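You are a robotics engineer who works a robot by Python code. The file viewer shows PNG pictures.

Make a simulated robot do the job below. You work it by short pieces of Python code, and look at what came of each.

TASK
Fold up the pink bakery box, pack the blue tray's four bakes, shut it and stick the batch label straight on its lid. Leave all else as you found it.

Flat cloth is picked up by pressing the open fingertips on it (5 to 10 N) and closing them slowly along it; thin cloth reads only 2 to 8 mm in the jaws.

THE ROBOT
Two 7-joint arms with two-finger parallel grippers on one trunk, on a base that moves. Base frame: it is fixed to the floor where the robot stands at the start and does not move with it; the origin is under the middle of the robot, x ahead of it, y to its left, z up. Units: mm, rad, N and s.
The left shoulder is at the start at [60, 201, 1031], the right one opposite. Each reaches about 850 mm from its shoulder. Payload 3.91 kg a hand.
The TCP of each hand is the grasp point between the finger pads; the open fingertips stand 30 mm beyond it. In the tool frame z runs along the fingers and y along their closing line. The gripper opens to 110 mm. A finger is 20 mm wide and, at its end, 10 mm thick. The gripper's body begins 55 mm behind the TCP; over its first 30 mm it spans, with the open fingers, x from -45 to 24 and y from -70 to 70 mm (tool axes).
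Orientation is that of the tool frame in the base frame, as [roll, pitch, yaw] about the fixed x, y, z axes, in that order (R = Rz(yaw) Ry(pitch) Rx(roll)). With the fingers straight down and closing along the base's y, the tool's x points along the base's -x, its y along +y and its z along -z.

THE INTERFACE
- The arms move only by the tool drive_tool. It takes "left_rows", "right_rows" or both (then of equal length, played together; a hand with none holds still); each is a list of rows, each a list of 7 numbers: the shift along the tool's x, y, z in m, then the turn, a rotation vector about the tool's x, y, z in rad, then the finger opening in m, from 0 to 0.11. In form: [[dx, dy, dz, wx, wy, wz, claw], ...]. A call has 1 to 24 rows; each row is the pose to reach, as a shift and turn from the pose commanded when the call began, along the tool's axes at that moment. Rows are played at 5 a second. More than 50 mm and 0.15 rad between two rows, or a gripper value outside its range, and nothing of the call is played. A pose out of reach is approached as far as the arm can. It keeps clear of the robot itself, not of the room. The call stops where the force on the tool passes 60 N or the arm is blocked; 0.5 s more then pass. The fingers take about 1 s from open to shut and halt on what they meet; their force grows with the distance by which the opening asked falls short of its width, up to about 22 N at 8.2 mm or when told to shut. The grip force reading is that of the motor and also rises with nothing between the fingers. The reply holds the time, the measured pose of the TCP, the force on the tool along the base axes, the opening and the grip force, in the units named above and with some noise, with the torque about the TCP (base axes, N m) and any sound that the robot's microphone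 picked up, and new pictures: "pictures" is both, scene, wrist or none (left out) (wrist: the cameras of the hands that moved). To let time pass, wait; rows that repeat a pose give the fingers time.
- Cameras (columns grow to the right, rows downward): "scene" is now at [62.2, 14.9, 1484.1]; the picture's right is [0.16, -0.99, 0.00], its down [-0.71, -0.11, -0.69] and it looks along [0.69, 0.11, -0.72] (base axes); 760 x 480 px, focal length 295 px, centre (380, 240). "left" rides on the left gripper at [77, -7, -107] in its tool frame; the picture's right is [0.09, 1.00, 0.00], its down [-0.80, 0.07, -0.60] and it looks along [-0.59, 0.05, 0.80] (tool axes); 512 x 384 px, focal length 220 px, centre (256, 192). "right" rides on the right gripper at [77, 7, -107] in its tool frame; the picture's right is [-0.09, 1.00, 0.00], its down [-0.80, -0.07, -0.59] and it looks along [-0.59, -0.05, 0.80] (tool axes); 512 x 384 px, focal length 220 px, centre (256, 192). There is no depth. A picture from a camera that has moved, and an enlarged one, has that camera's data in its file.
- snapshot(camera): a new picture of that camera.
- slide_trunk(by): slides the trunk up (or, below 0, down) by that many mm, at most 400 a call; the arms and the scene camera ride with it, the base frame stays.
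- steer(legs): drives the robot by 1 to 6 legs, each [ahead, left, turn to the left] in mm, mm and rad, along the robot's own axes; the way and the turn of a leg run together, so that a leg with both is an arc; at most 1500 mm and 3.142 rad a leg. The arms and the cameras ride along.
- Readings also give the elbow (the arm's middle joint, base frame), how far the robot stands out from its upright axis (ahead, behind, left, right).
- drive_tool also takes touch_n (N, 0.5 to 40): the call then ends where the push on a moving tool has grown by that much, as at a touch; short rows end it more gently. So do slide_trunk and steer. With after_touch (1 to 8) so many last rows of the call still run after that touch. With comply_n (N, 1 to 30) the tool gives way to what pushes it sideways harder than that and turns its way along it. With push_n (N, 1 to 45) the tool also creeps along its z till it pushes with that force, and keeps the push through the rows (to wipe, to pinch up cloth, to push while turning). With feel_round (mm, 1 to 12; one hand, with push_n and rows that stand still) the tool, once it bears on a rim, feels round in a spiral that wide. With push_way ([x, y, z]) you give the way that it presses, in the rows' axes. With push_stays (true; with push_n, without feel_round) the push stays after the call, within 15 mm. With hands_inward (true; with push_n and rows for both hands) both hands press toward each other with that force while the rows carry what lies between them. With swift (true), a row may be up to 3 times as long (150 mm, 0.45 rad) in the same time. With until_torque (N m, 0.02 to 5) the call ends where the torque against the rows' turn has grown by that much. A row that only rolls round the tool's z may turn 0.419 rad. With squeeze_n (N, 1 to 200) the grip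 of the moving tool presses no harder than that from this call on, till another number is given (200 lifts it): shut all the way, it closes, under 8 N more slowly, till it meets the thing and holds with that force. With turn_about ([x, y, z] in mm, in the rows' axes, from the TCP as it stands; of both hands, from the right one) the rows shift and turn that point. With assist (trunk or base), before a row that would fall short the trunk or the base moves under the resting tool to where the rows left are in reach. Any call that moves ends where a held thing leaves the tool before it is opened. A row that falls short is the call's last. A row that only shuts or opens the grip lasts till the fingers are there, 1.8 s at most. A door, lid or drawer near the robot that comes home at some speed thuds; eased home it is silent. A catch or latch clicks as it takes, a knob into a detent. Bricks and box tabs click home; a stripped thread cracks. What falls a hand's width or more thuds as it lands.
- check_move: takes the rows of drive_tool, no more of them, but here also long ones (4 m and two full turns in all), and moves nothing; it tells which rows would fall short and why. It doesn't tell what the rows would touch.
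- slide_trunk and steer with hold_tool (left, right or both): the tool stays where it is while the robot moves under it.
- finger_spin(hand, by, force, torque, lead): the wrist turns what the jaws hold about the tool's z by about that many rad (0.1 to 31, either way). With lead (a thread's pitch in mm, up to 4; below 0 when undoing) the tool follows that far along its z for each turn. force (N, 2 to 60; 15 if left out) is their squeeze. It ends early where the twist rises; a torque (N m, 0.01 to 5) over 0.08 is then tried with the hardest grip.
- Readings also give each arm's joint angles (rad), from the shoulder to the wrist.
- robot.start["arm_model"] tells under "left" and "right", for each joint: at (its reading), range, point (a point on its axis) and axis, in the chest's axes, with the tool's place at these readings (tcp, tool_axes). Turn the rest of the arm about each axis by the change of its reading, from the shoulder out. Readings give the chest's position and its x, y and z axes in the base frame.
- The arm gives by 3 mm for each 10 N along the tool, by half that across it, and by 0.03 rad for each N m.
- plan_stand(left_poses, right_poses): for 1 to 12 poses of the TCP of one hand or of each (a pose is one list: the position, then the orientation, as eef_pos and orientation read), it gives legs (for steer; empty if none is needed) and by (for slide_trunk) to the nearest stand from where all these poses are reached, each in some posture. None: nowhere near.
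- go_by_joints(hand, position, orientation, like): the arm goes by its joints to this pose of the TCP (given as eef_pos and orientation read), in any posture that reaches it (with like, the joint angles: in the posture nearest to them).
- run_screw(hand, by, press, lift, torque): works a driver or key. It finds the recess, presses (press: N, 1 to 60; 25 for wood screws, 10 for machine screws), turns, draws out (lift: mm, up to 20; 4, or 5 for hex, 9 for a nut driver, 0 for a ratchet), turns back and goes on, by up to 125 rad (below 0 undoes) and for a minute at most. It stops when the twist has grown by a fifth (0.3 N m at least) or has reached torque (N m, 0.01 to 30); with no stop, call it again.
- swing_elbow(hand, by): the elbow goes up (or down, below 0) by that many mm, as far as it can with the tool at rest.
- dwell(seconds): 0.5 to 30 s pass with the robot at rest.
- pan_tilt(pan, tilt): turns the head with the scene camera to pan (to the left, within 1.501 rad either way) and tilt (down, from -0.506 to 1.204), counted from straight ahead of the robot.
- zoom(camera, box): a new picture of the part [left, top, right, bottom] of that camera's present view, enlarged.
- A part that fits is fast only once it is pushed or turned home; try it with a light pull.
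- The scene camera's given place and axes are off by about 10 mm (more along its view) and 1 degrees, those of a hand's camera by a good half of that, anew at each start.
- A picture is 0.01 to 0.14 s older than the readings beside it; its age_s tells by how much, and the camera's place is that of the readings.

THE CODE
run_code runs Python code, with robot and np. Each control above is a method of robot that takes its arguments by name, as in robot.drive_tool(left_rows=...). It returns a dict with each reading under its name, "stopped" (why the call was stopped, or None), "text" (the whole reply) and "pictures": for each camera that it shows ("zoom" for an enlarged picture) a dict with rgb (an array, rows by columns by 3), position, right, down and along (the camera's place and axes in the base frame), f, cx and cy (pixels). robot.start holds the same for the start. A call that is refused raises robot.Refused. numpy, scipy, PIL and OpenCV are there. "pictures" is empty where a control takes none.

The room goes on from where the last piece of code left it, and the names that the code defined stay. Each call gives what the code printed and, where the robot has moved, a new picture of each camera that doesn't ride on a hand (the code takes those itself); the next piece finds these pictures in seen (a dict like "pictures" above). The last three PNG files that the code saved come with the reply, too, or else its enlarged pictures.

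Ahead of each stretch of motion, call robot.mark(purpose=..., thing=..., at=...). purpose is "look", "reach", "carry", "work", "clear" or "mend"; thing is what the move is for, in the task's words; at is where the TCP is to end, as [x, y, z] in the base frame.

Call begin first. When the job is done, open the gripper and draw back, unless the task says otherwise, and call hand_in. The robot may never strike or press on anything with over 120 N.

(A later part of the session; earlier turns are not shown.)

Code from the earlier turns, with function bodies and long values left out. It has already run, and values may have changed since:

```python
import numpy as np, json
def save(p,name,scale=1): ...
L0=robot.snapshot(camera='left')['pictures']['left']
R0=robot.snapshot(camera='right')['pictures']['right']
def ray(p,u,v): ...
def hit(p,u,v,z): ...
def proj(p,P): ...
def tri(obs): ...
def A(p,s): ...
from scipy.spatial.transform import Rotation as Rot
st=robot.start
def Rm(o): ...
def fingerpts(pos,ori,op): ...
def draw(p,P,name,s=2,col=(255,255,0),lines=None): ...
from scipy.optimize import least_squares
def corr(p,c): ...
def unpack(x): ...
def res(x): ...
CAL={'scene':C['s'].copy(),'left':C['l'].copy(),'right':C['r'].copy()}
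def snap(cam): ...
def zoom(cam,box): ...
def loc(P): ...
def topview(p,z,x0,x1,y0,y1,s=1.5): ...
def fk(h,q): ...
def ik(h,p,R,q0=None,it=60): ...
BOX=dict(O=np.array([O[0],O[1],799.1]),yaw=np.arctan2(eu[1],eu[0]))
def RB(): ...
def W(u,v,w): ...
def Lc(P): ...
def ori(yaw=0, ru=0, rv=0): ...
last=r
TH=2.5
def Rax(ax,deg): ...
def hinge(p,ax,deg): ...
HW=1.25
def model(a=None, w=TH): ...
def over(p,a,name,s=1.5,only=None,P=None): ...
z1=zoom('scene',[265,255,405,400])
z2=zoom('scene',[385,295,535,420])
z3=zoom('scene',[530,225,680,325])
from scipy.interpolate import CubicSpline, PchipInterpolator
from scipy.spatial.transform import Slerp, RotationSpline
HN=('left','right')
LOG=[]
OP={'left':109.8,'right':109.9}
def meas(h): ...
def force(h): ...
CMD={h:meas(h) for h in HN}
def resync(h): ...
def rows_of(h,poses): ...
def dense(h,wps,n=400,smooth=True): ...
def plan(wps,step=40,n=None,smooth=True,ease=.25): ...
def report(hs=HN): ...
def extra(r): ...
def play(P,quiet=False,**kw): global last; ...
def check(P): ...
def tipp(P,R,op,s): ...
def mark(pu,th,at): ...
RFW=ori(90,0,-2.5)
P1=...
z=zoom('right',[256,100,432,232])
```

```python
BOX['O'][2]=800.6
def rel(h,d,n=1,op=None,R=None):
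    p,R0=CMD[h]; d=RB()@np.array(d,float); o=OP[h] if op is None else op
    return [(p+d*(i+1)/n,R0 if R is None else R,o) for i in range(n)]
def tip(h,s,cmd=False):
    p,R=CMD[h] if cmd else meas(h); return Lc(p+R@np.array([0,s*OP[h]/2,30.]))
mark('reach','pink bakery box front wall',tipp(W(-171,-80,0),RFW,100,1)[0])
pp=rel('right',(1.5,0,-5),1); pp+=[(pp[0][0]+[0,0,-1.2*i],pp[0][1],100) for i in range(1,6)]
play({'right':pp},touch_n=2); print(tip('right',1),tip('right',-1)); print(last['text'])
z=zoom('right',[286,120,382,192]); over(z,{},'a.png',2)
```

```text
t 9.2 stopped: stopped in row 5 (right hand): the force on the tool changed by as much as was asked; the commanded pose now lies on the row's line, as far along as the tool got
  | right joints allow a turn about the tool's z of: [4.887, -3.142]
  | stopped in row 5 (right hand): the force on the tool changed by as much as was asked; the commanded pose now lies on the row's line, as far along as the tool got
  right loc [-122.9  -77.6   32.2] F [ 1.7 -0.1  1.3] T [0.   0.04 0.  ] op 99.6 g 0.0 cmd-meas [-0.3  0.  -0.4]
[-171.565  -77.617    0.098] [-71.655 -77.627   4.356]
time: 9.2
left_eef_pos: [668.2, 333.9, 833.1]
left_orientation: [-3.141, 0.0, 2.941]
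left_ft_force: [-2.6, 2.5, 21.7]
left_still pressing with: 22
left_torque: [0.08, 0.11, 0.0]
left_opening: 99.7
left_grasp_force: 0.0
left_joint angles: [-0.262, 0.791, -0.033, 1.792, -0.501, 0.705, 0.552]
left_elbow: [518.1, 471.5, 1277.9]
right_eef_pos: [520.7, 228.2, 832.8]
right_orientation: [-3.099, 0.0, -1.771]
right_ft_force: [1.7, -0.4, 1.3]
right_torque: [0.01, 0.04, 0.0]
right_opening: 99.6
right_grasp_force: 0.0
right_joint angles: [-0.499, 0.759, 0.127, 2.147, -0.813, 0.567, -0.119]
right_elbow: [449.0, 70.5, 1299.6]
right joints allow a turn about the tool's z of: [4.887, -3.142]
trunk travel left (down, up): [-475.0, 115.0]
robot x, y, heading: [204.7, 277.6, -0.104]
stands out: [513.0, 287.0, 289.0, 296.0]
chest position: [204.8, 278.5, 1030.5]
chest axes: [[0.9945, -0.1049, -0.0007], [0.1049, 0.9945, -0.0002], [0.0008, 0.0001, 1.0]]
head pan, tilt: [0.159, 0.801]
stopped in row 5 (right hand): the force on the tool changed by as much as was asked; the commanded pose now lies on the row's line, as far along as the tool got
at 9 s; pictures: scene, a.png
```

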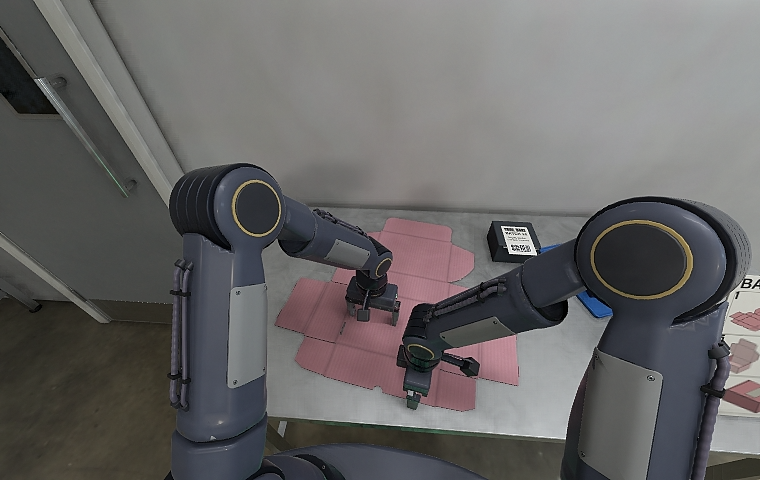

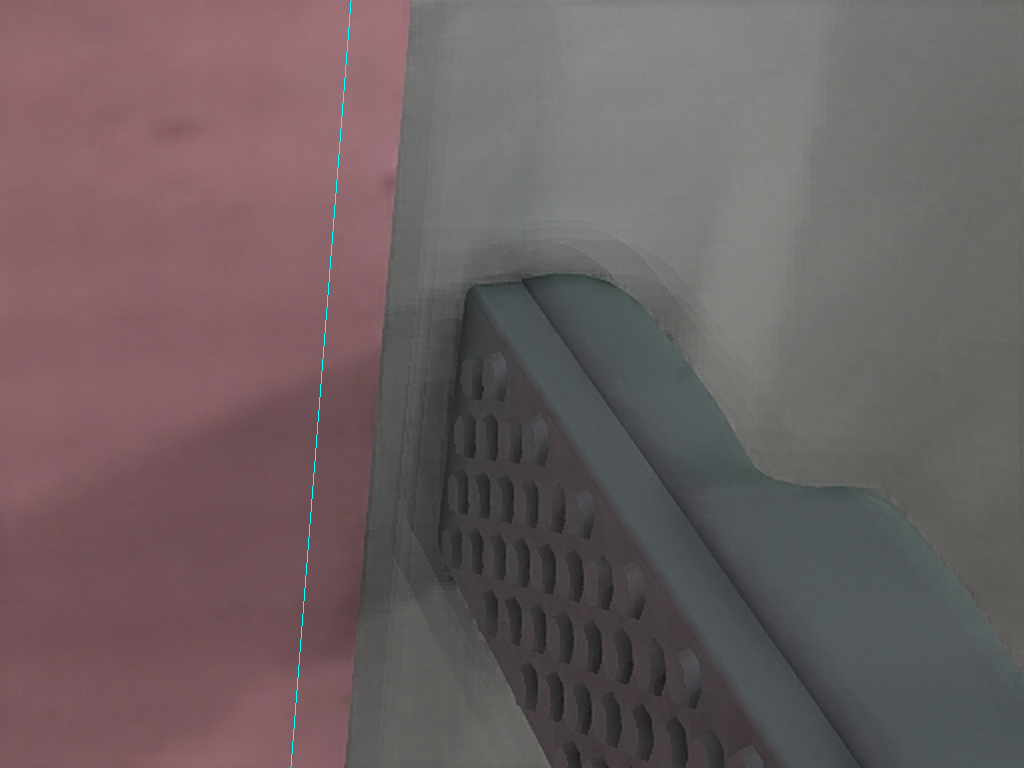

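```python
print(proj(z,fingerpts(last['right_eef_pos'],last['right_orientation'],99.6))[:4]*2)
print(Lc(hit(z,385/2,330/2,803.1)),Lc(hit(z,472/2,287/2,800.7)),Lc(hit(z,440/2,555/2,800.7)))
mark('work','pink bakery box front wall',tipp(W(-86,-80,79),RFW,100,1)[0])
pp=rel('right',(10,0,0.1),8)
play({'right':pp},touch_n=5); print(tip('right',1),tip('right',-1)); report(['left'])
z=zoom('right',[286,120,382,192]); over(z,{},'a.png',2)
```

```text
[[406.632 321.676]
 [380.221 584.696]
 [525.932 573.112]
 [563.838 308.315]]
[-169.457  -88.332    2.5  ] [-175.264  -89.747    0.1  ] [-175.223  -69.76     0.1  ]
t 11.3 stopped: stopped in row 8 (right hand): the force on the tool changed by as much as was asked; the commanded pose now lies on the row's line, as far along as the tool got
  | right joints allow a turn about the tool's z of: [4.887, -3.142]
  | stopped in row 8 (right hand): the force on the tool changed by as much as was asked; the commanded pose now lies on the row's line, as far along as the tool got
  right loc [-116.7  -79.5   31.6] F [-1.7 -0.6 -1.7] T [-0.01  0.04  0.03] op 100.3 g 0.6 cmd-meas [0.2 0.1 0.5]
[-165.426  -79.456   -0.404] [-65.509 -79.662   3.654]
  left loc [ 0.8 55.2 32.5] F [-3.1  2.2 22.9] T [0.12 0.1  0.02] op 99.7 g 0.0 cmd-meas [ 0.2 -0.2 -7. ]
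at 11 s; pictures: scene, a.png
```

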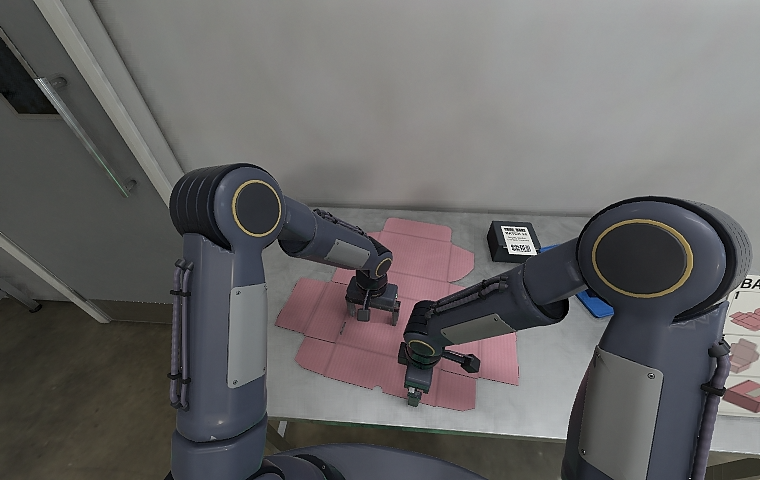

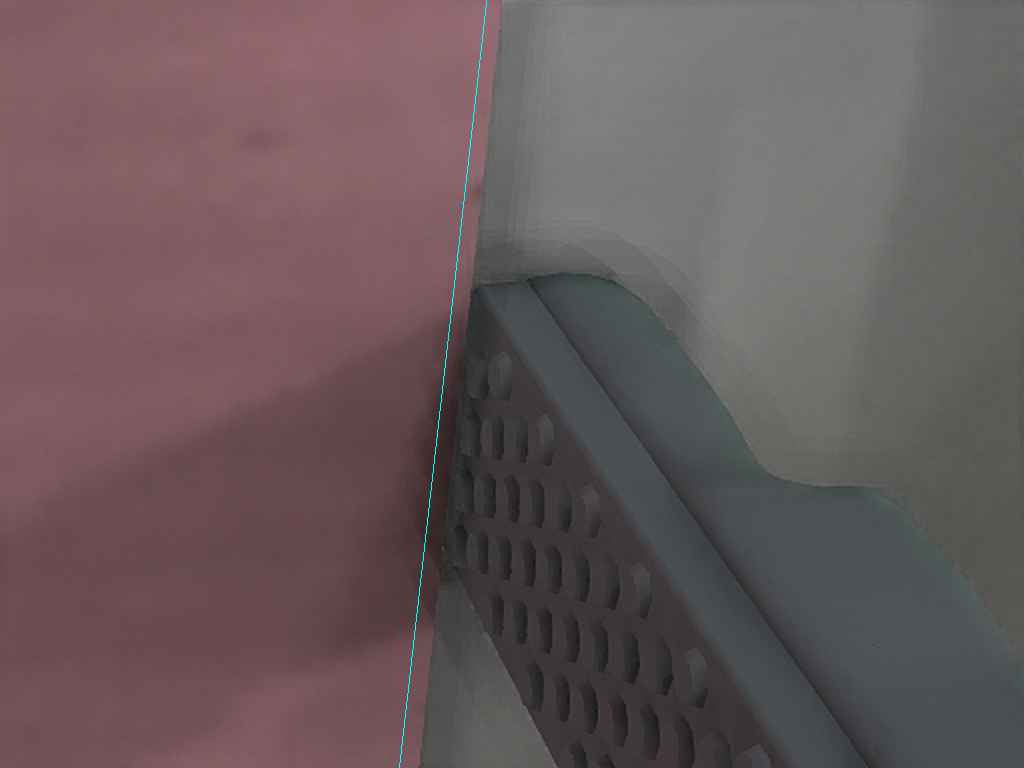

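```python
p0,R0_=CMD['right']; FW0=p0.copy()
def arcF(th,itf): 
    t=np.radians(th); r=79-itf
    return FW0+RB()@np.array([79-r*np.cos(t)-0.9*np.sin(t),0,r*np.sin(t)+0.9*(1-np.cos(t))])
pp=[(arcF(th,itf),R0_,100) for th,itf in [(0,1.0),(2,1.2),(6,1.2),(12,1.2),(18,1.2),(23,1.2),(25,1.2)]]
play({'right':pp}); print(tip('right',1)); report(['left'])
save(snap('right'),'a.png',2)
z=zoom('scene',[280,330,500,430]); over(z,{'F':25},'b.png',1.5)
```

```text
t 13.3 stopped: None
  | right joints allow a turn about the tool's z of: [4.887, -3.142]
  right loc [-109.5  -79.6   66.2] F [ 0.3 -0.3 -0.1] T [-0.02 -0.   -0.03] op 100.1 g 0.0 cmd-meas [ 1.2  0.2 -1.1]
[-158.236  -79.456   34.147]
  left loc [ 0.8 55.2 32.5] F [-3.1  2.1 21.2] T [0.09 0.09 0.02] op 99.7 g 0.0 cmd-meas [ 0.2 -0.2 -7. ]
at 13 s; pictures: scene, a.png, b.png
```

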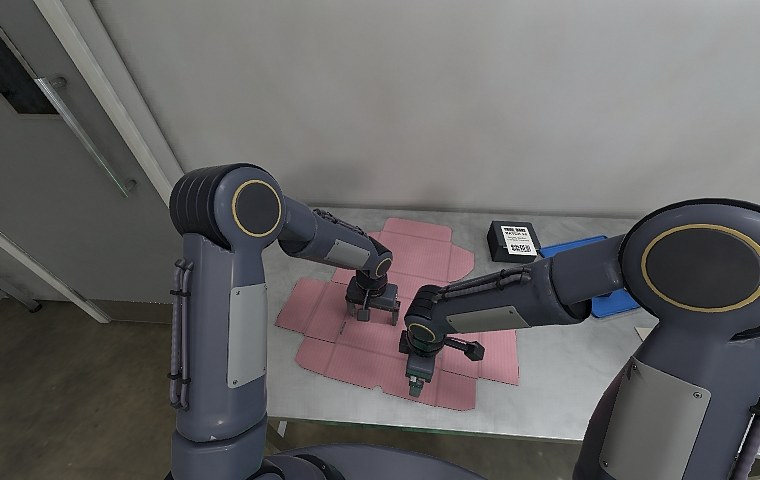

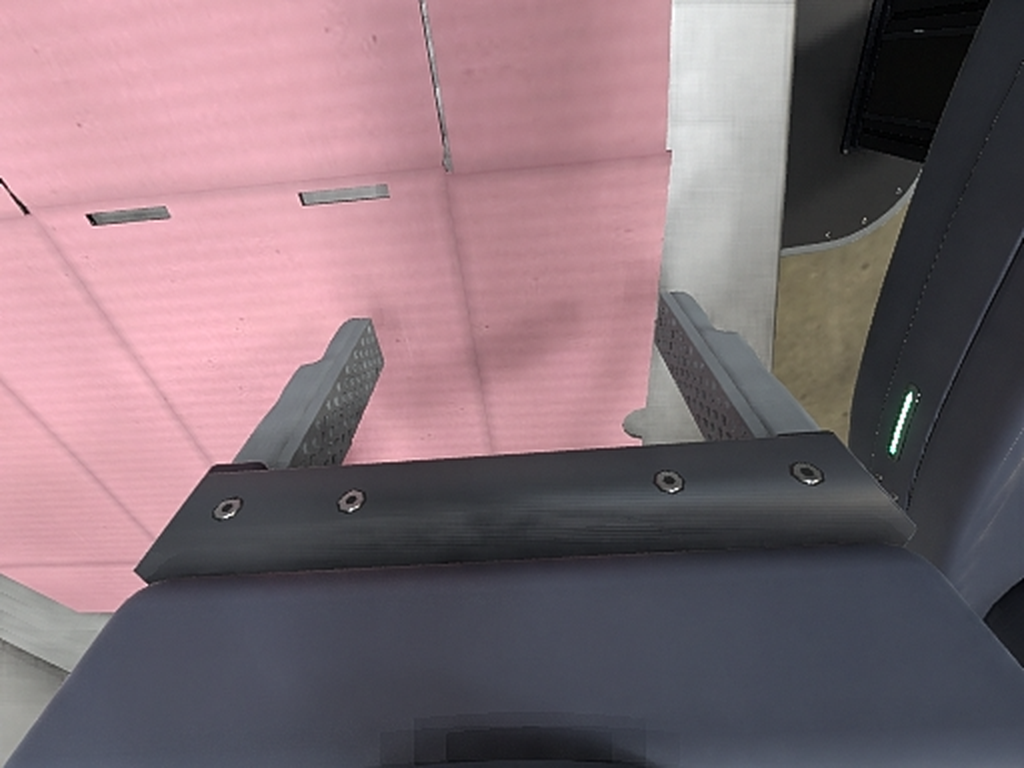

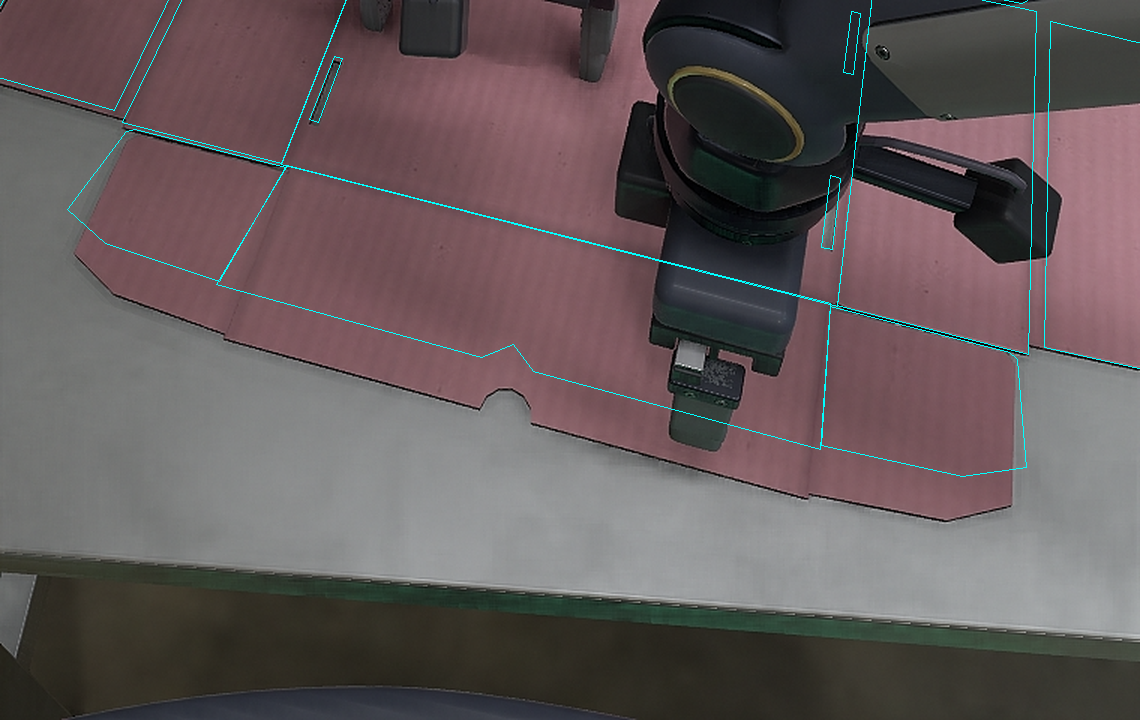

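```python
ps=[robot.snapshot(camera='right')['pictures']['right'] for i in range(8)]
print(np.array([p['position'] for p in ps])); print(np.array([p['along'] for p in ps]))
z=zoom('scene',[370,370,480,420]); over(z,{'F':0},'a.png',1.5)
z=zoom('right',[200,30,400,180]); over(z,{'F':0},'b.png',2)
print(last['text'])
```

```text
[[506.8 149.8 971.9]
 [506.8 149.8 971.9]
 [506.8 149.8 971.9]
 [506.8 149.8 971.9]
 [506.8 149.8 971.9]
 [506.8 149.8 971.9]
 [506.8 149.8 971.9]
 [506.8 149.8 971.9]]
[[ 0.204  0.564 -0.8  ]
 [ 0.204  0.564 -0.8  ]
 [ 0.204  0.564 -0.8  ]
 [ 0.204  0.564 -0.8  ]
 [ 0.204  0.564 -0.8  ]
 [ 0.204  0.564 -0.8  ]
 [ 0.204  0.564 -0.8  ]
 [ 0.204  0.564 -0.8  ]]
time: 13.3
left_eef_pos: [668.3, 333.8, 833.1]
left_orientation: [-3.141, 0.002, 2.941]
left_ft_force: [-2.6, 2.7, 21.2]
left_still pressing with: 22
left_torque: [0.11, 0.07, 0.02]
left_opening: 99.7
left_grasp_force: 0.0
left_joint angles: [-0.262, 0.792, -0.033, 1.791, -0.501, 0.705, 0.552]
left_elbow: [517.4, 471.9, 1275.8]
right_eef_pos: [533.4, 223.6, 866.8]
right_orientation: [-3.1, 0.003, -1.772]
right_ft_force: [0.2, -0.3, -0.1]
right_torque: [-0.02, 0.0, -0.03]
right_opening: 100.1
right_grasp_force: 0.0
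right_joint angles: [-0.447, 0.675, 0.195, 2.103, -0.726, 0.686, -0.23]
right_elbow: [432.3, 46.2, 1308.0]
right joints allow a turn about the tool's z of: [4.887, -3.142]
trunk travel left (down, up): [-475.0, 115.0]
robot x, y, heading: [204.7, 277.6, -0.104]
stands out: [513.0, 287.0, 289.0, 295.0]
chest position: [204.6, 278.4, 1030.5]
chest axes: [[0.9945, -0.1049, -0.0006], [0.1049, 0.9945, -0.0001], [0.0006, 0.0, 1.0]]
head pan, tilt: [0.159, 0.801]
at 13 s; pictures: a.png, b.png
```

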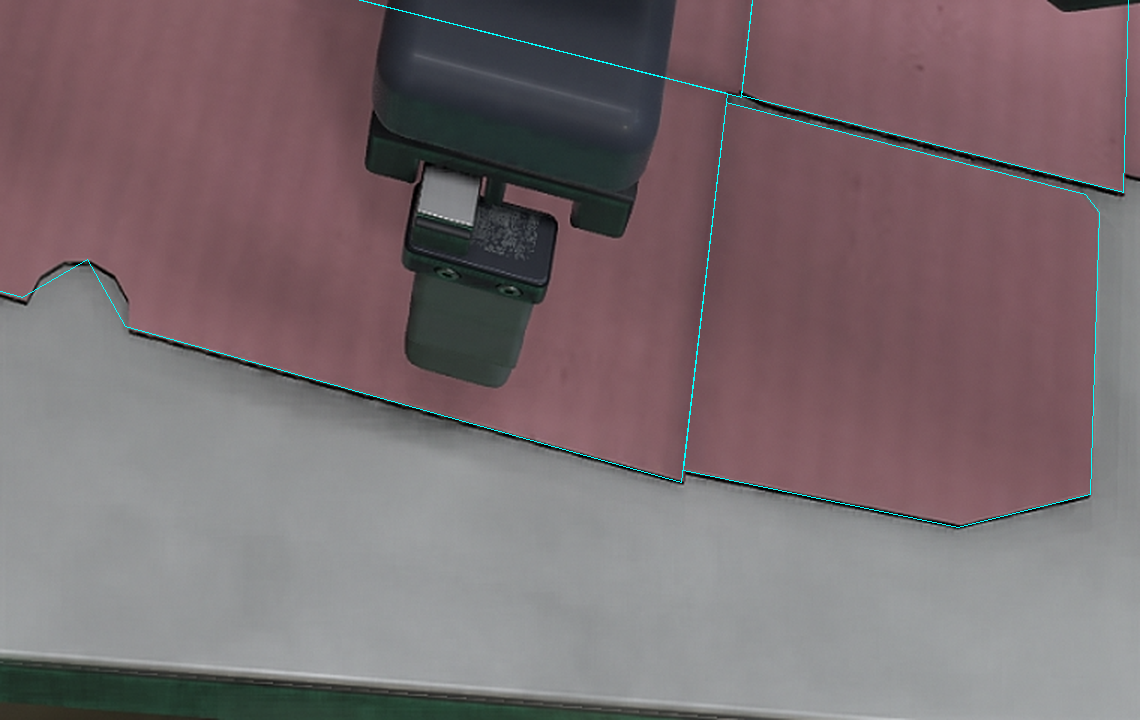

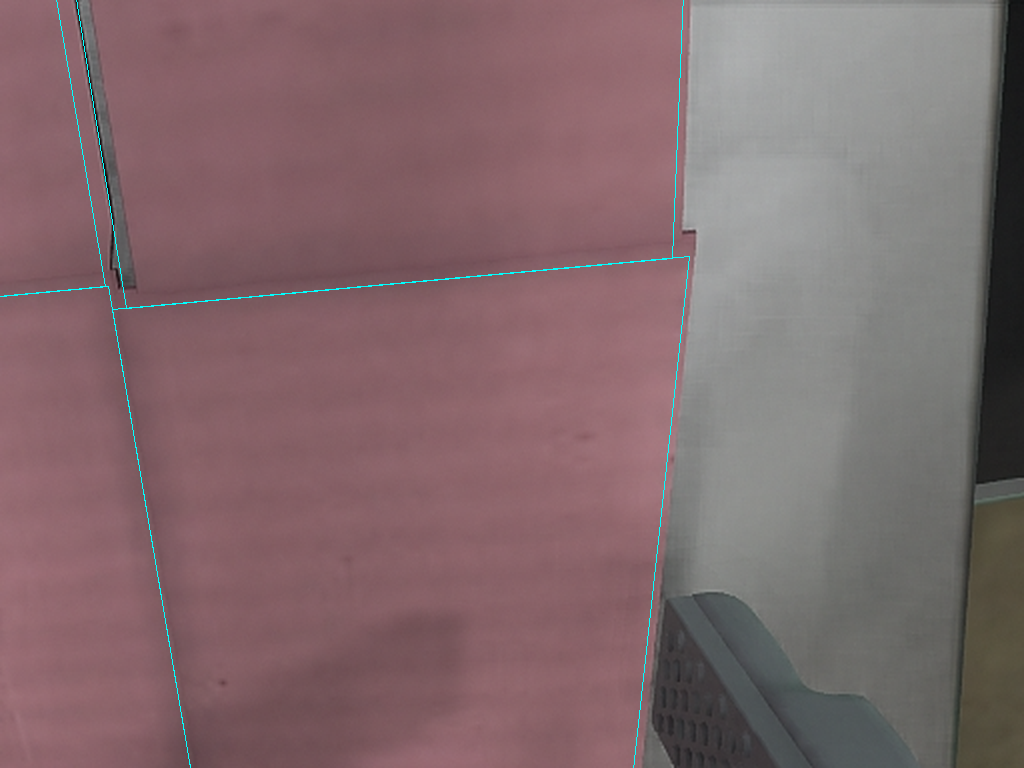

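```python
def fkw(r,h):
    p,R,_=fk(h,r[h+'_joint angles']); A_=np.array(r['chest axes']).T
    return np.array(r['chest position'])+A_@p, A_@R
for h in HN:
    p,R=meas(h); c=robot.snapshot(camera=h)['pictures'][h]
    print(h,'cam in tool',R.T@(c['position']-p),R.T@c['along'],R.T@c['right'],'fk-meas',fkw(last,h)[0]-p, 'start fk-meas',fkw(st,h)[0]-st[h+'_eef_pos'])
import re
def parse(t):
    d={}
    for ln in t.split('\n'):
        if ': ' in ln:
            k,v=ln.split(': ',1)
            try: d[k]=json.loads(v)
            except: pass
    return d
for t in LOG:
    d=parse(t); print(d['time'],[ (Lc(d[h+'_eef_pos']).round(1),Lc(fkw(d,h)[0]).round(1)) for h in HN])
z=zoom('right',[286,120,382,192]); draw(z,fingerpts(last['right_eef_pos'],last['right_orientation'],100),'a.png',1); print(proj(z,fingerpts(last['right_eef_pos'],last['right_orientation'],100))[:2]*2)
print({k:v for k,v in z.items() if k!='rgb'}); print({k:v for k,v in snap('right').items() if k!='rgb'})
```

```text
left cam in tool [  76.444   -7.996 -106.348] [-0.592  0.054  0.804] [ 0.091  0.996 -0.001] fk-meas [-1.741 -1.557  0.387] start fk-meas [-2.46  -0.756  0.745]
right cam in tool [  77.312    6.925 -105.712] [-0.591 -0.054  0.805] [-0.088  0.996  0.002] fk-meas [-0.942 -0.605 -0.368] start fk-meas [-2.019 -0.996  1.847]
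6.7 [(array([ 1. , 54.5, 39.6]), array([-0.5, 53.8, 40.4])), (array([-124.5,  -79.2,   40.1]), array([-125.3,  -79.9,   41.6]))]
7.6 [(array([ 0.6, 55.3, 32.6]), array([-0.4, 54.3, 32.9])), (array([-125. ,  -79.2,   40.3]), array([-126.2,  -80.3,   40.7]))]
9.2 [(array([ 0.7, 55.3, 32.5]), array([-0.7, 53.6, 33. ])), (array([-122.9,  -77.6,   32.2]), array([-124.1,  -80. ,   32.1]))]
11.3 [(array([ 0.8, 55.2, 32.5]), array([-0.6, 53.3, 32.8])), (array([-116.7,  -79.5,   31.6]), array([-118.3,  -81.5,   32. ]))]
13.3 [(array([ 0.8, 55.2, 32.5]), array([-0.6, 53.3, 32.9])), (array([-109.5,  -79.6,   66.2]), array([-110.3,  -80.4,   65.8]))]
[[452.442 314.383]
 [422.134 582.869]]
{'position': array([506.57 , 148.677, 972.859]), 'right': array([-0.957,  0.287, -0.04 ]), 'down': array([0.208, 0.776, 0.595]), 'along': array([ 0.202,  0.561, -0.803]), 'f': 1170.5, 'cx': -160.0, 'cy': 384.0, 'age_s': 0.017}
{'position': array([506.57 , 148.677, 972.859]), 'right': array([-0.957,  0.287, -0.04 ]), 'down': array([0.208, 0.776, 0.595]), 'along': array([ 0.202,  0.561, -0.803]), 'f': 219.5, 'cx': 256.0, 'cy': 192.0, 'age_s': 0.017}
at 13 s; pictures: a.png
```

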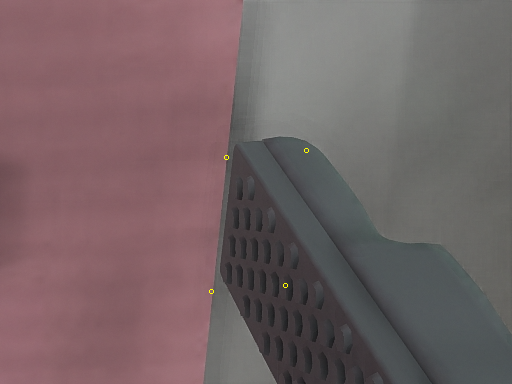

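```python
def campose(p): return np.array(p['position']),np.array([p['right'],p['down'],p['along']]).T
MOUNT={}
for h,p in (('left',L0),('right',R0)):
    cp,cR=campose(corr(p,CAL[h])); R=Rm(st[h+'_orientation']); MOUNT[h]=(R.T@(cp-st[h+'_eef_pos']),R.T@cR)
def fix(p,cam):
    if cam=='scene': return corr(p,CAL[cam])
    t,R=meas(cam); q=dict(p); q['position']=t+R@MOUNT[cam][0]; q['right'],q['down'],q['along']=(R@MOUNT[cam][1]).T; return q
def snap(cam): return fix(robot.snapshot(camera=cam)['pictures'][cam],cam)
def zoom(cam,box): return fix(robot.zoom(camera=cam,box=[int(b) for b in box])['pictures']['zoom'],cam)
def extra(r):
    for ln in r['text'].split('\n'):
        if not any(ln.startswith(k) for k in ('left_','right_','left joints','right joints','trunk travel','robot x','stands out','chest','head pan','time:','stopped in')): print('  |',ln)
        elif 'mean' in ln: print('  |',ln)
def still(h,n=2,op=None): return [(CMD[h][0],CMD[h][1],OP[h] if op is None else op)]*n
mark('mend','pink bakery box front wall',tipp(W(-168,-62,0),RFW,100,1)[0])
resync('right')
P=plan({'right':[tipp(W(-169,-68,15),RFW,100,1),tipp(W(-170,-64,3),RFW,100,1)]},step=15)
pp=P['right']; pp+=[(pp[-1][0]+[0,0,-1.2*i],RFW,100) for i in range(1,6)]
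play({'right':pp},touch_n=2.5); print(tip('right',1),tip('right',-1))
pp=rel('right',(3,0,0),3)
play({'right':pp+[pp[-1]]*3},push_n=9,push_way=[0,-1,0.044]); print(tip('right',1),tip('right',-1)); report(['left'])
z=zoom('right',[286,120,382,192]); over(z,{},'a.png',2)
```

```text
t 16.0 stopped: stopped in row 7 (right hand): the force on the tool changed by as much as was asked; the commanded pose now lies on the row's line, as far along as the tool got
  right loc [-121.   -63.5   31.4] F [-0.4 -0.4  0.6] T [-0.    0.06  0.02] op 100.2 g 0.5 cmd-meas [0. 0. 0.]
[-169.706  -63.403   -0.604] [-69.788 -63.513   3.454]
t 17.4 stopped: None
  | left_mean force: [-0.67, 1.72, 21.82]
  | right_mean force: [-6.43, 1.21, 0.98]
  right loc [-114.   -64.    31.5] F [-6.8 -0.5  0.6] T [-0.    0.2   0.02] op 101.2 g 3.2 cmd-meas [ 1.   0.1 -0.2]
[-162.888  -64.449   -0.308] [-62.956 -63.934   3.35 ]
  left loc [ 1.  54.5 31.9] F [-1.1  2.2 21.9] T [0.07 0.15 0.16] op 99.6 g 0.1 cmd-meas [-0.1  0.4 -6.4]
at 17 s; pictures: scene, a.png
```

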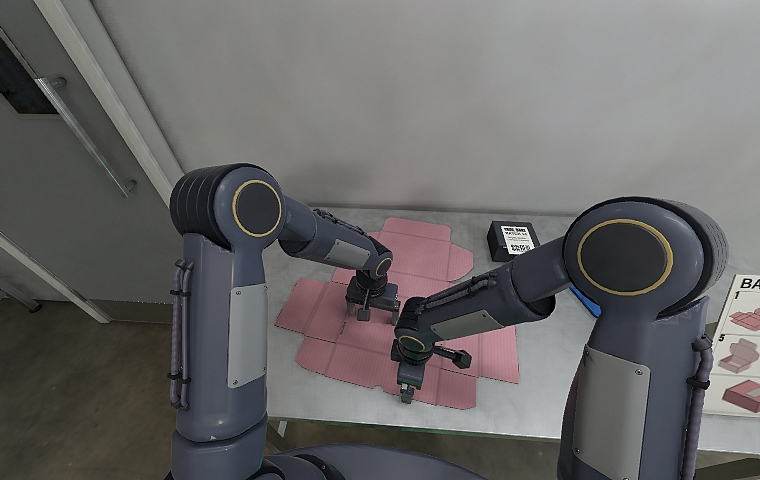

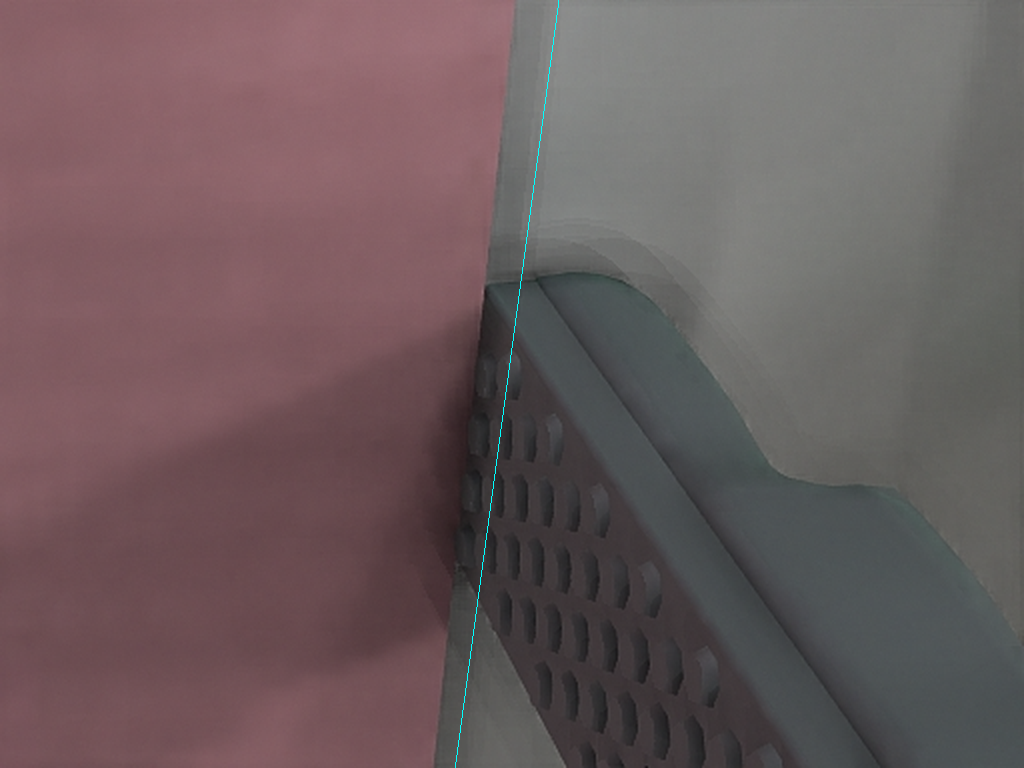

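```python
play({'left':still('left',2)},push_n=40,push_stays=True,quiet=True); report()
mark('work','pink bakery box front wall',tipp(W(-162,-64,10),RFW,100,1)[0])
FW0=CMD['right'][0].copy(); R0_=CMD['right'][1]
pp=[(arcF(th,0),R0_,100) for th in (1,2.5,4.5,6.5,8,8)]
play({'right':pp},push_n=8,push_way=[0,-1,0.044]); print(tip('right',1)); report(['left'])
z=zoom('right',[250,100,410,220]); over(z,{},'a.png',2)
z=zoom('scene',[280,330,500,430]); over(z,{'F':0},'b.png',1.5)
```

```text
left loc [ 0.9 54.5 31.7] F [-1.6  0.9 39.8] T [0.19 0.16 0.13] op 99.6 g 0.0 cmd-meas [  0.3  -0.1 -11.9]
  right loc [-114.   -64.    31.6] F [-5.9 -0.6  1.3] T [-0.02  0.3   0.07] op 101.2 g 2.6 cmd-meas [ 1.   0.1 -0.3]
t 19.7 stopped: None
  right loc [-112.3  -65.5   41.8] F [-8.1 -0.9 -1.8] T [-0.08  0.19  0.05] op 101.9 g 4.0 cmd-meas [1.2 0.1 0.5]
[-160.998  -66.017    9.748]
  left loc [ 0.9 54.5 31.7] F [-0.8  1.6 40.4] T [0.18 0.2  0.12] op 99.6 g 0.1 cmd-meas [  0.3  -0.1 -11.9]
at 20 s; pictures: scene, a.png, b.png
```

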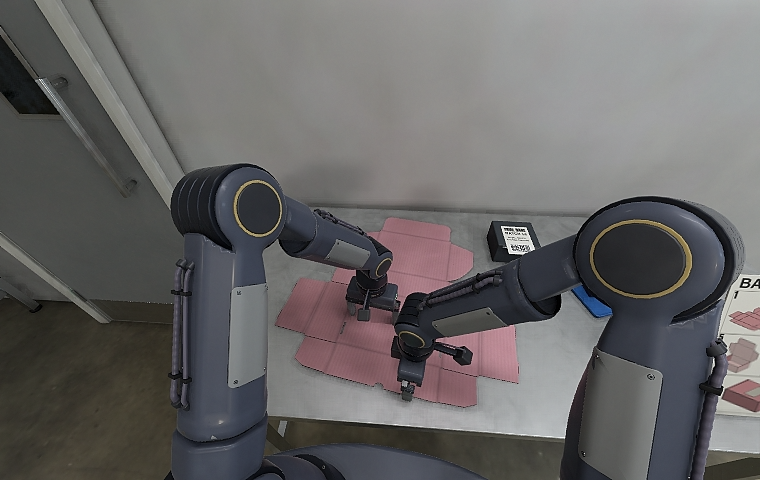

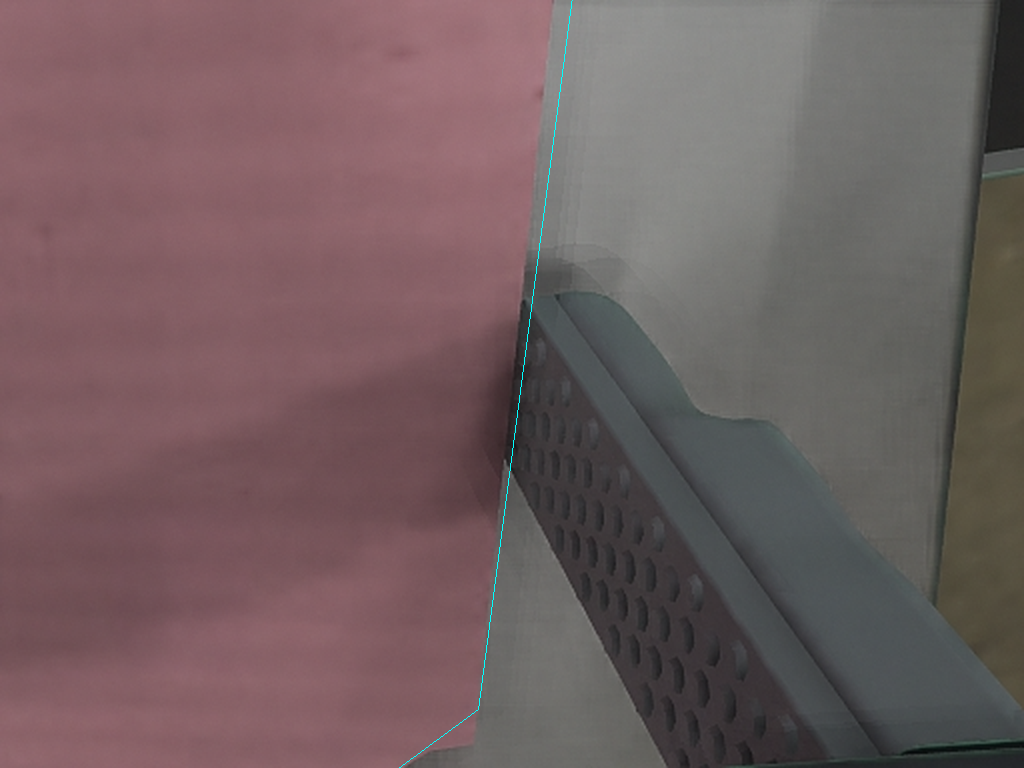

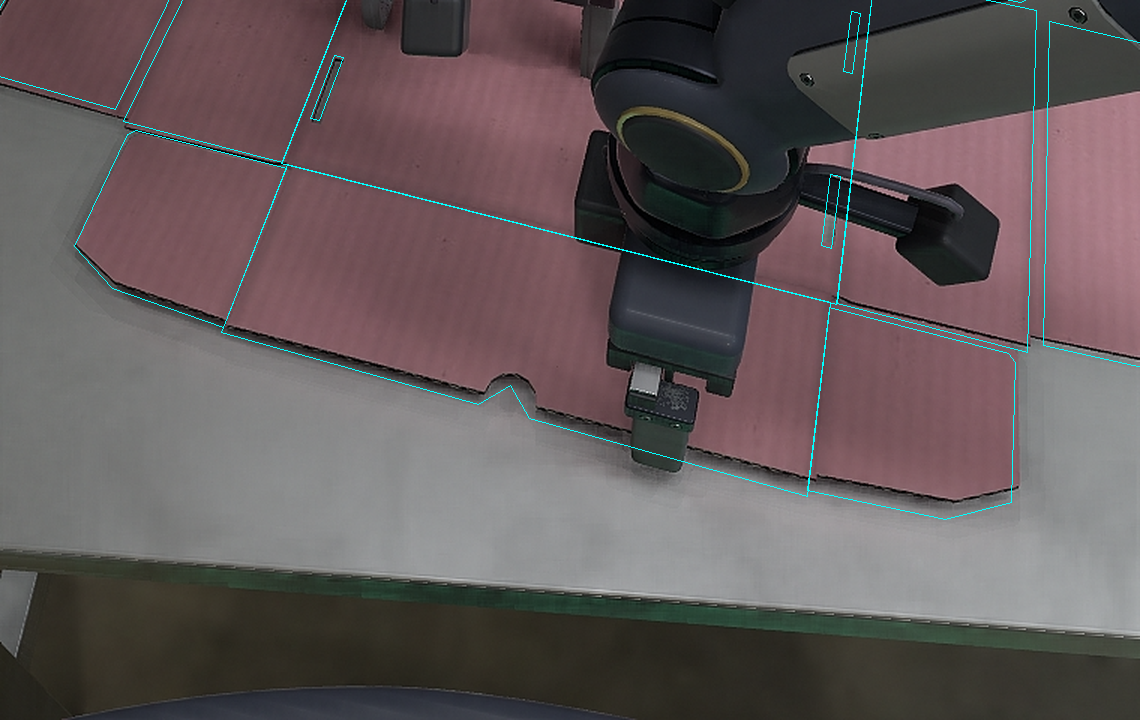

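```python
def arc_from(h,th0,ths,r,dirv,R=None):
    # follow a flap edge from angle th0; dirv: horizontal unit vector (box frame) from the edge toward the crease
    p0,R0=CMD[h]; d=np.array(dirv,float); t0=np.radians(th0)
    return [(p0+RB()@(d*r*(np.cos(t0)-np.cos(t))+np.array([0,0,r*(np.sin(t)-np.sin(t0))])),R0 if R is None else R,OP[h]) for t in np.radians(ths)]
pp=arc_from('right',7.3,[10,14,19,24,29,34,39,44,48,50,50,50],78,(1,0,0))
mark('work','pink bakery box front wall',pp[-1][0])
play({'right':pp},push_n=8,push_way=[0,-1,0.044]); print(tip('right',1)); report(['left'])
z=zoom('right',[250,100,410,220]); over(z,{'F':50},'a.png',2)
z=zoom('scene',[280,330,500,430]); over(z,{'F':50},'b.png',1.5)
```

```text
t 22.6 stopped: None
  | left_mean force: [-2.19, 2.98, 41.66]
  | right_mean force: [0.35, 0.05, 0.37]
  right loc [-72.3 -65.7  93.8] F [ 0.2 -0.3 -0.6] T [-0.01 -0.01  0.  ] op 100.1 g 0.1 cmd-meas [0. 0. 0.]
[-120.857  -66.007   61.455]
  left loc [ 1.  54.5 31.7] F [-3.1  3.3 41. ] T [0.13 0.21 0.15] op 99.6 g 0.0 cmd-meas [  0.2  -0.2 -11.9]
at 23 s; pictures: scene, a.png, b.png
```

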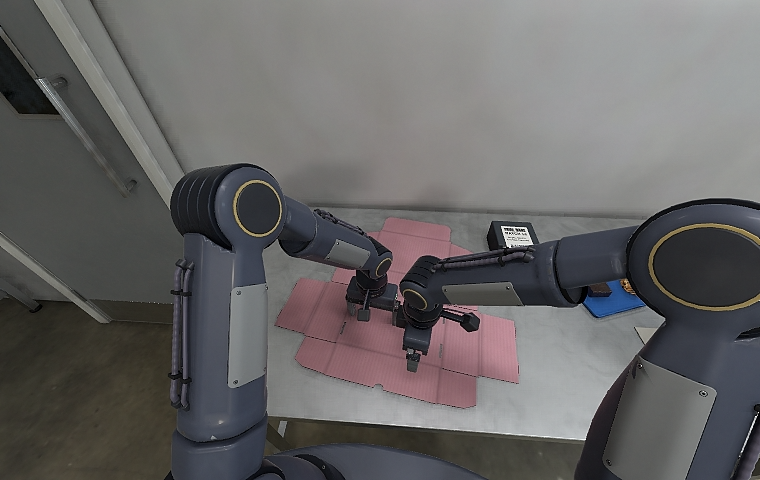

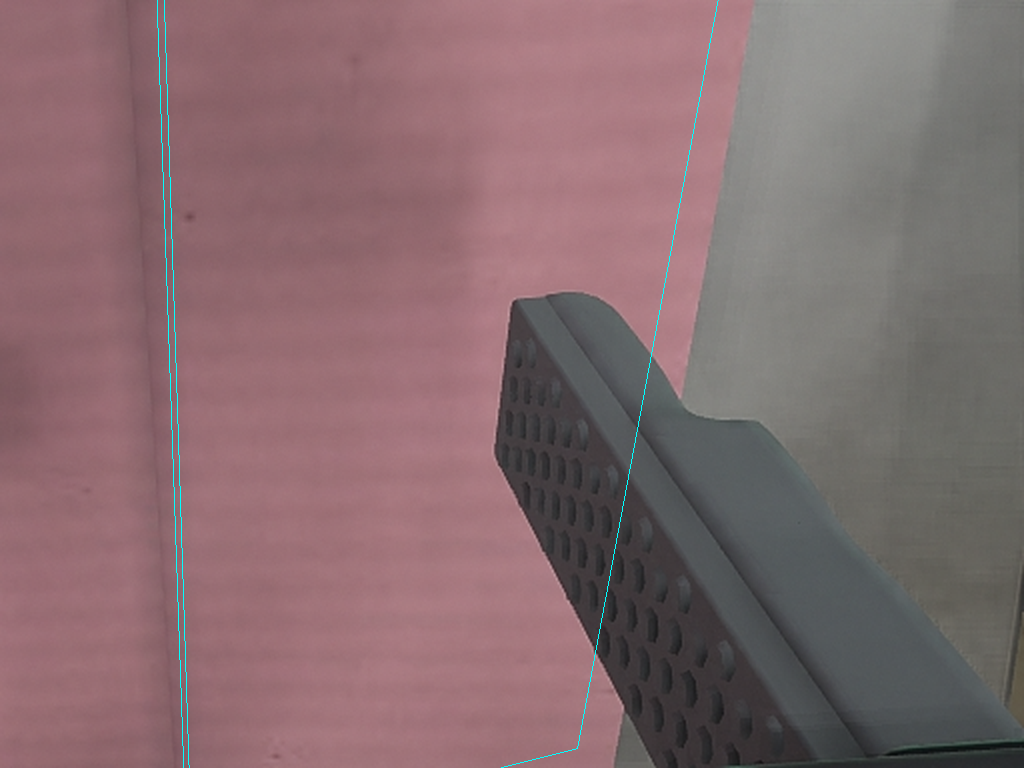

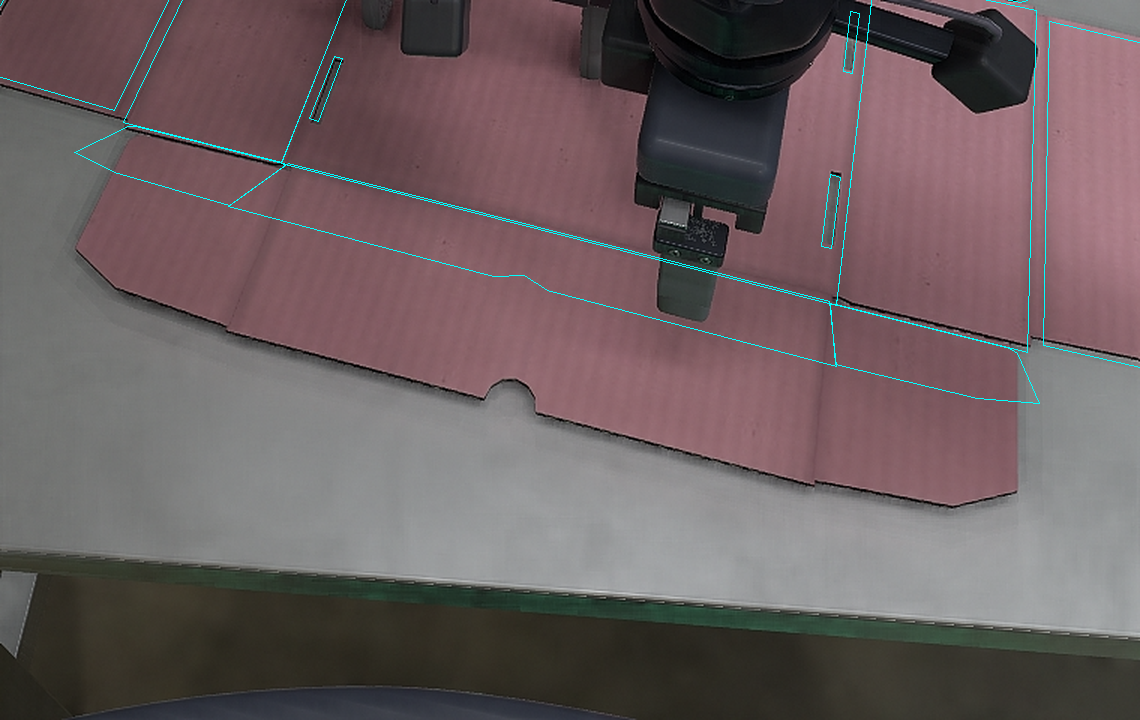

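```python
ANG={}
def fit(obs,free,pose=True,apply=True):
    # obs: (pic,u,v,panel,index)
    B0=dict(O=BOX['O'].copy(),yaw=BOX['yaw'])
    def setx(x):
        BOX['O']=B0['O']+[x[0],x[1],0]; BOX['yaw']=B0['yaw']+np.radians(x[2]); a=dict(ANG); a.update(dict(zip(free,x[3:]))); return a
    def f(x):
        M=model(setx(x)); o=[]
        for p,u,v,k,i in obs:
            q=W(*(M[k][i] if np.isscalar(i) else np.mean(M[k][list(i)],0))); o+=list((proj(p,q)-[u,v])/p['f']*np.linalg.norm(q-p['position']))
        return np.r_[o,np.array(x[:3])*(1e-3 if pose else 100)]
    s=least_squares(f,[0,0,0]+[ANG.get(k,0)+.01 for k in free]); a=setx(s.x)
    print('shift',s.x[:3].round(1),{k:round(float(a[k]),1) for k in free},'res',np.abs(s.fun[:-3]).reshape(-1,2).max(1).round(1))
    if apply: ANG.update(a)
    else: BOX.update(B0)
Z=A(z,1.5)
fit([(*Z(315,122),'slotl-1',(1,2)),(*Z(339,58),'slotl-1',(0,3)),(*Z(1029,344),'Sr',1),(*Z(122,125),'Sl',1),(*Z(227,329),'F',5),(*Z(814,483),'F',1),(*Z(484,397),'F',4),(*Z(536,410),'F',2),(*Z(836,173),'slotr-1',(0,3))],['F'])
over(zoom('scene',[270,200,530,420]),ANG,'a.png',1.5); over(snap('right'),ANG,'b.png',2); over(snap('left'),ANG,'c.png',2)
```

```text
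shift [ 1.2 -0.1  0.8] {'F': 5.1} res [0.3 0.1 0.6 0.9 1.7 0.7 0.3 0.5 1.2]
at 23 s; pictures: a.png, b.png, c.png
```

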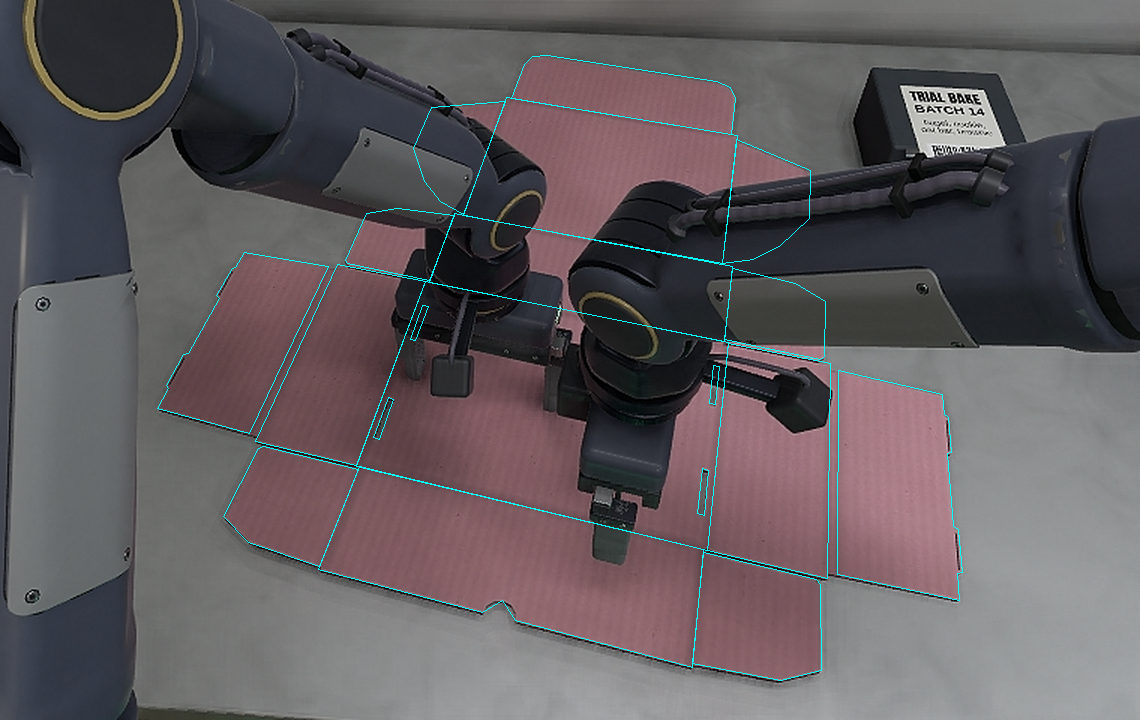

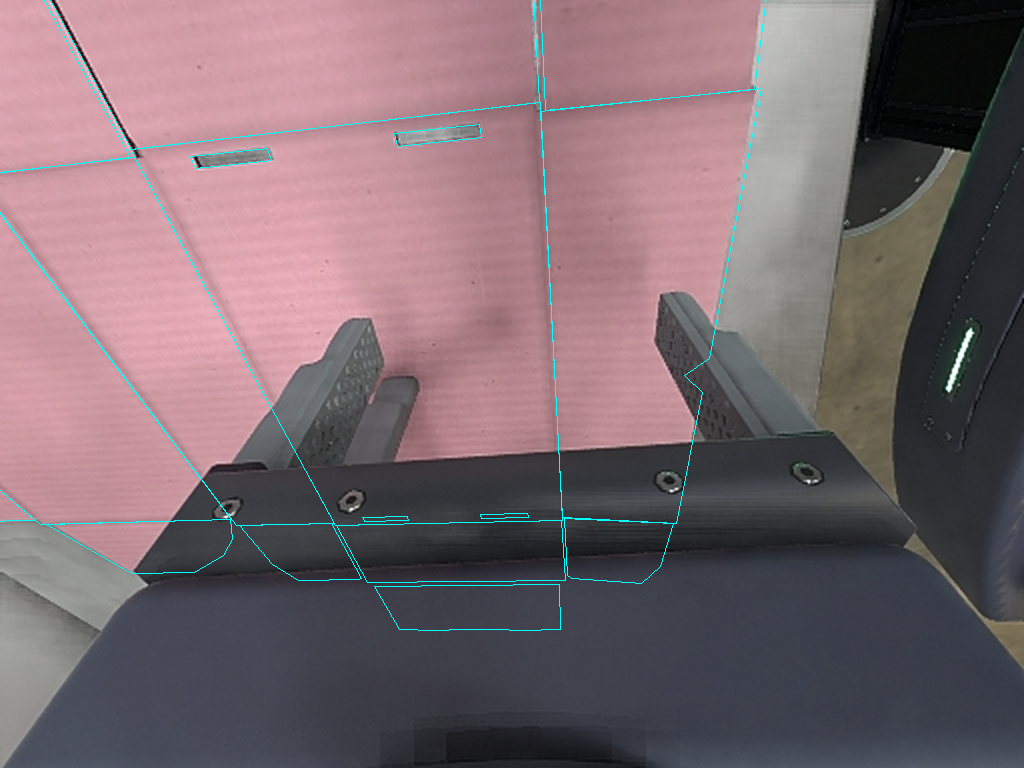

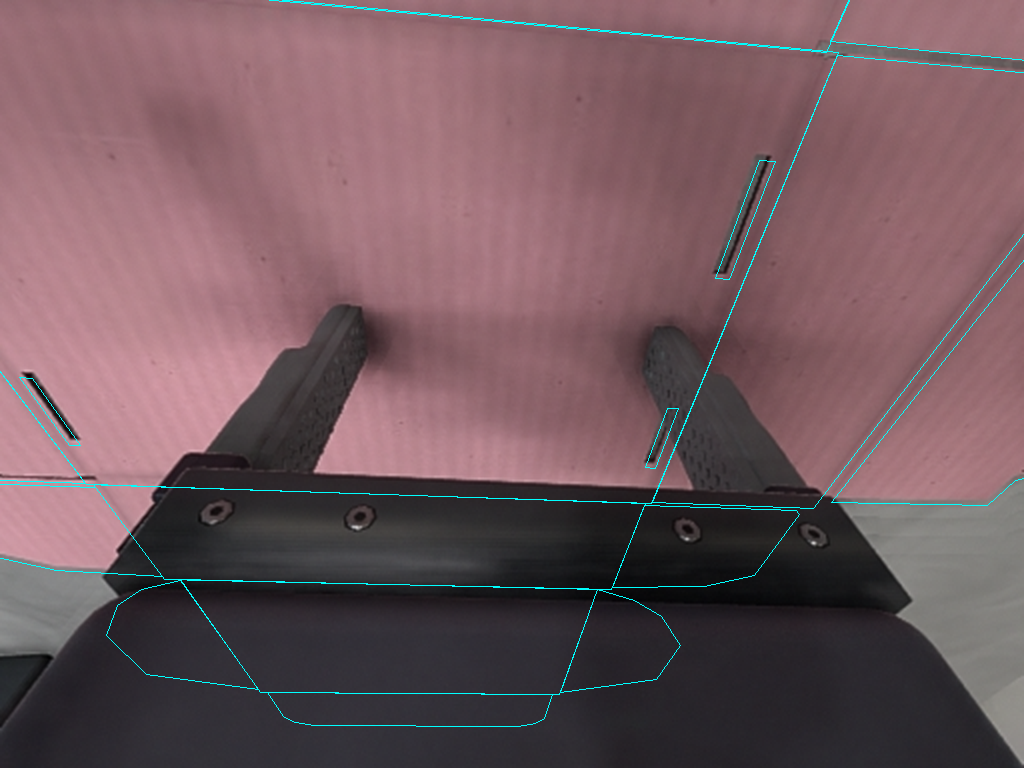

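```python
def padF(th,s,phi,v=-80,r=79.2,op=100):
    t,f=np.radians(th),np.radians(phi)
    Cn=np.array([-86.5-r*np.cos(t)-1.25*np.sin(t),v,1.25+r*np.sin(t)-1.25*np.cos(t)])
    return tipp(W(*(Cn-s*np.array([-np.sin(f),0,np.cos(f)]))),ori(90,0,-phi),op,1)
R15=ori(90,0,-15)
P=plan({'right':[tipp(W(-165,-76,35),ori(90,0,-11),100,1),tipp(W(-172,-80,12),R15,100,1),tipp(W(-170,-80,4.5),R15,100,1)]},step=22)
pp=P['right']+[tipp(W(-169,-80,w),R15,100,1) for w in (3.5,2.5,1.5,.5)]
mark('mend','pink bakery box front wall',pp[-1][0]); check({'right':pp})
play({'right':pp},touch_n=2); print(tip('right',1))
z=zoom('right',[250,100,410,220]); over(z,ANG,'a.png',2)
```

```text
9 rows; every row is in reach
t 27.2 stopped: stopped in row 9 (right hand): the force on the tool changed by as much as was asked; the commanded pose now lies on the row's line, as far along as the tool got
  right loc [-129.1  -81.1   43.7] F [ 0.2 -0.9 -0.3] T [0.02 0.   0.  ] op 100.1 g 0.0 cmd-meas [0. 0. 0.]
[-169.835  -80.877    1.952]
at 27 s; pictures: scene, a.png
```

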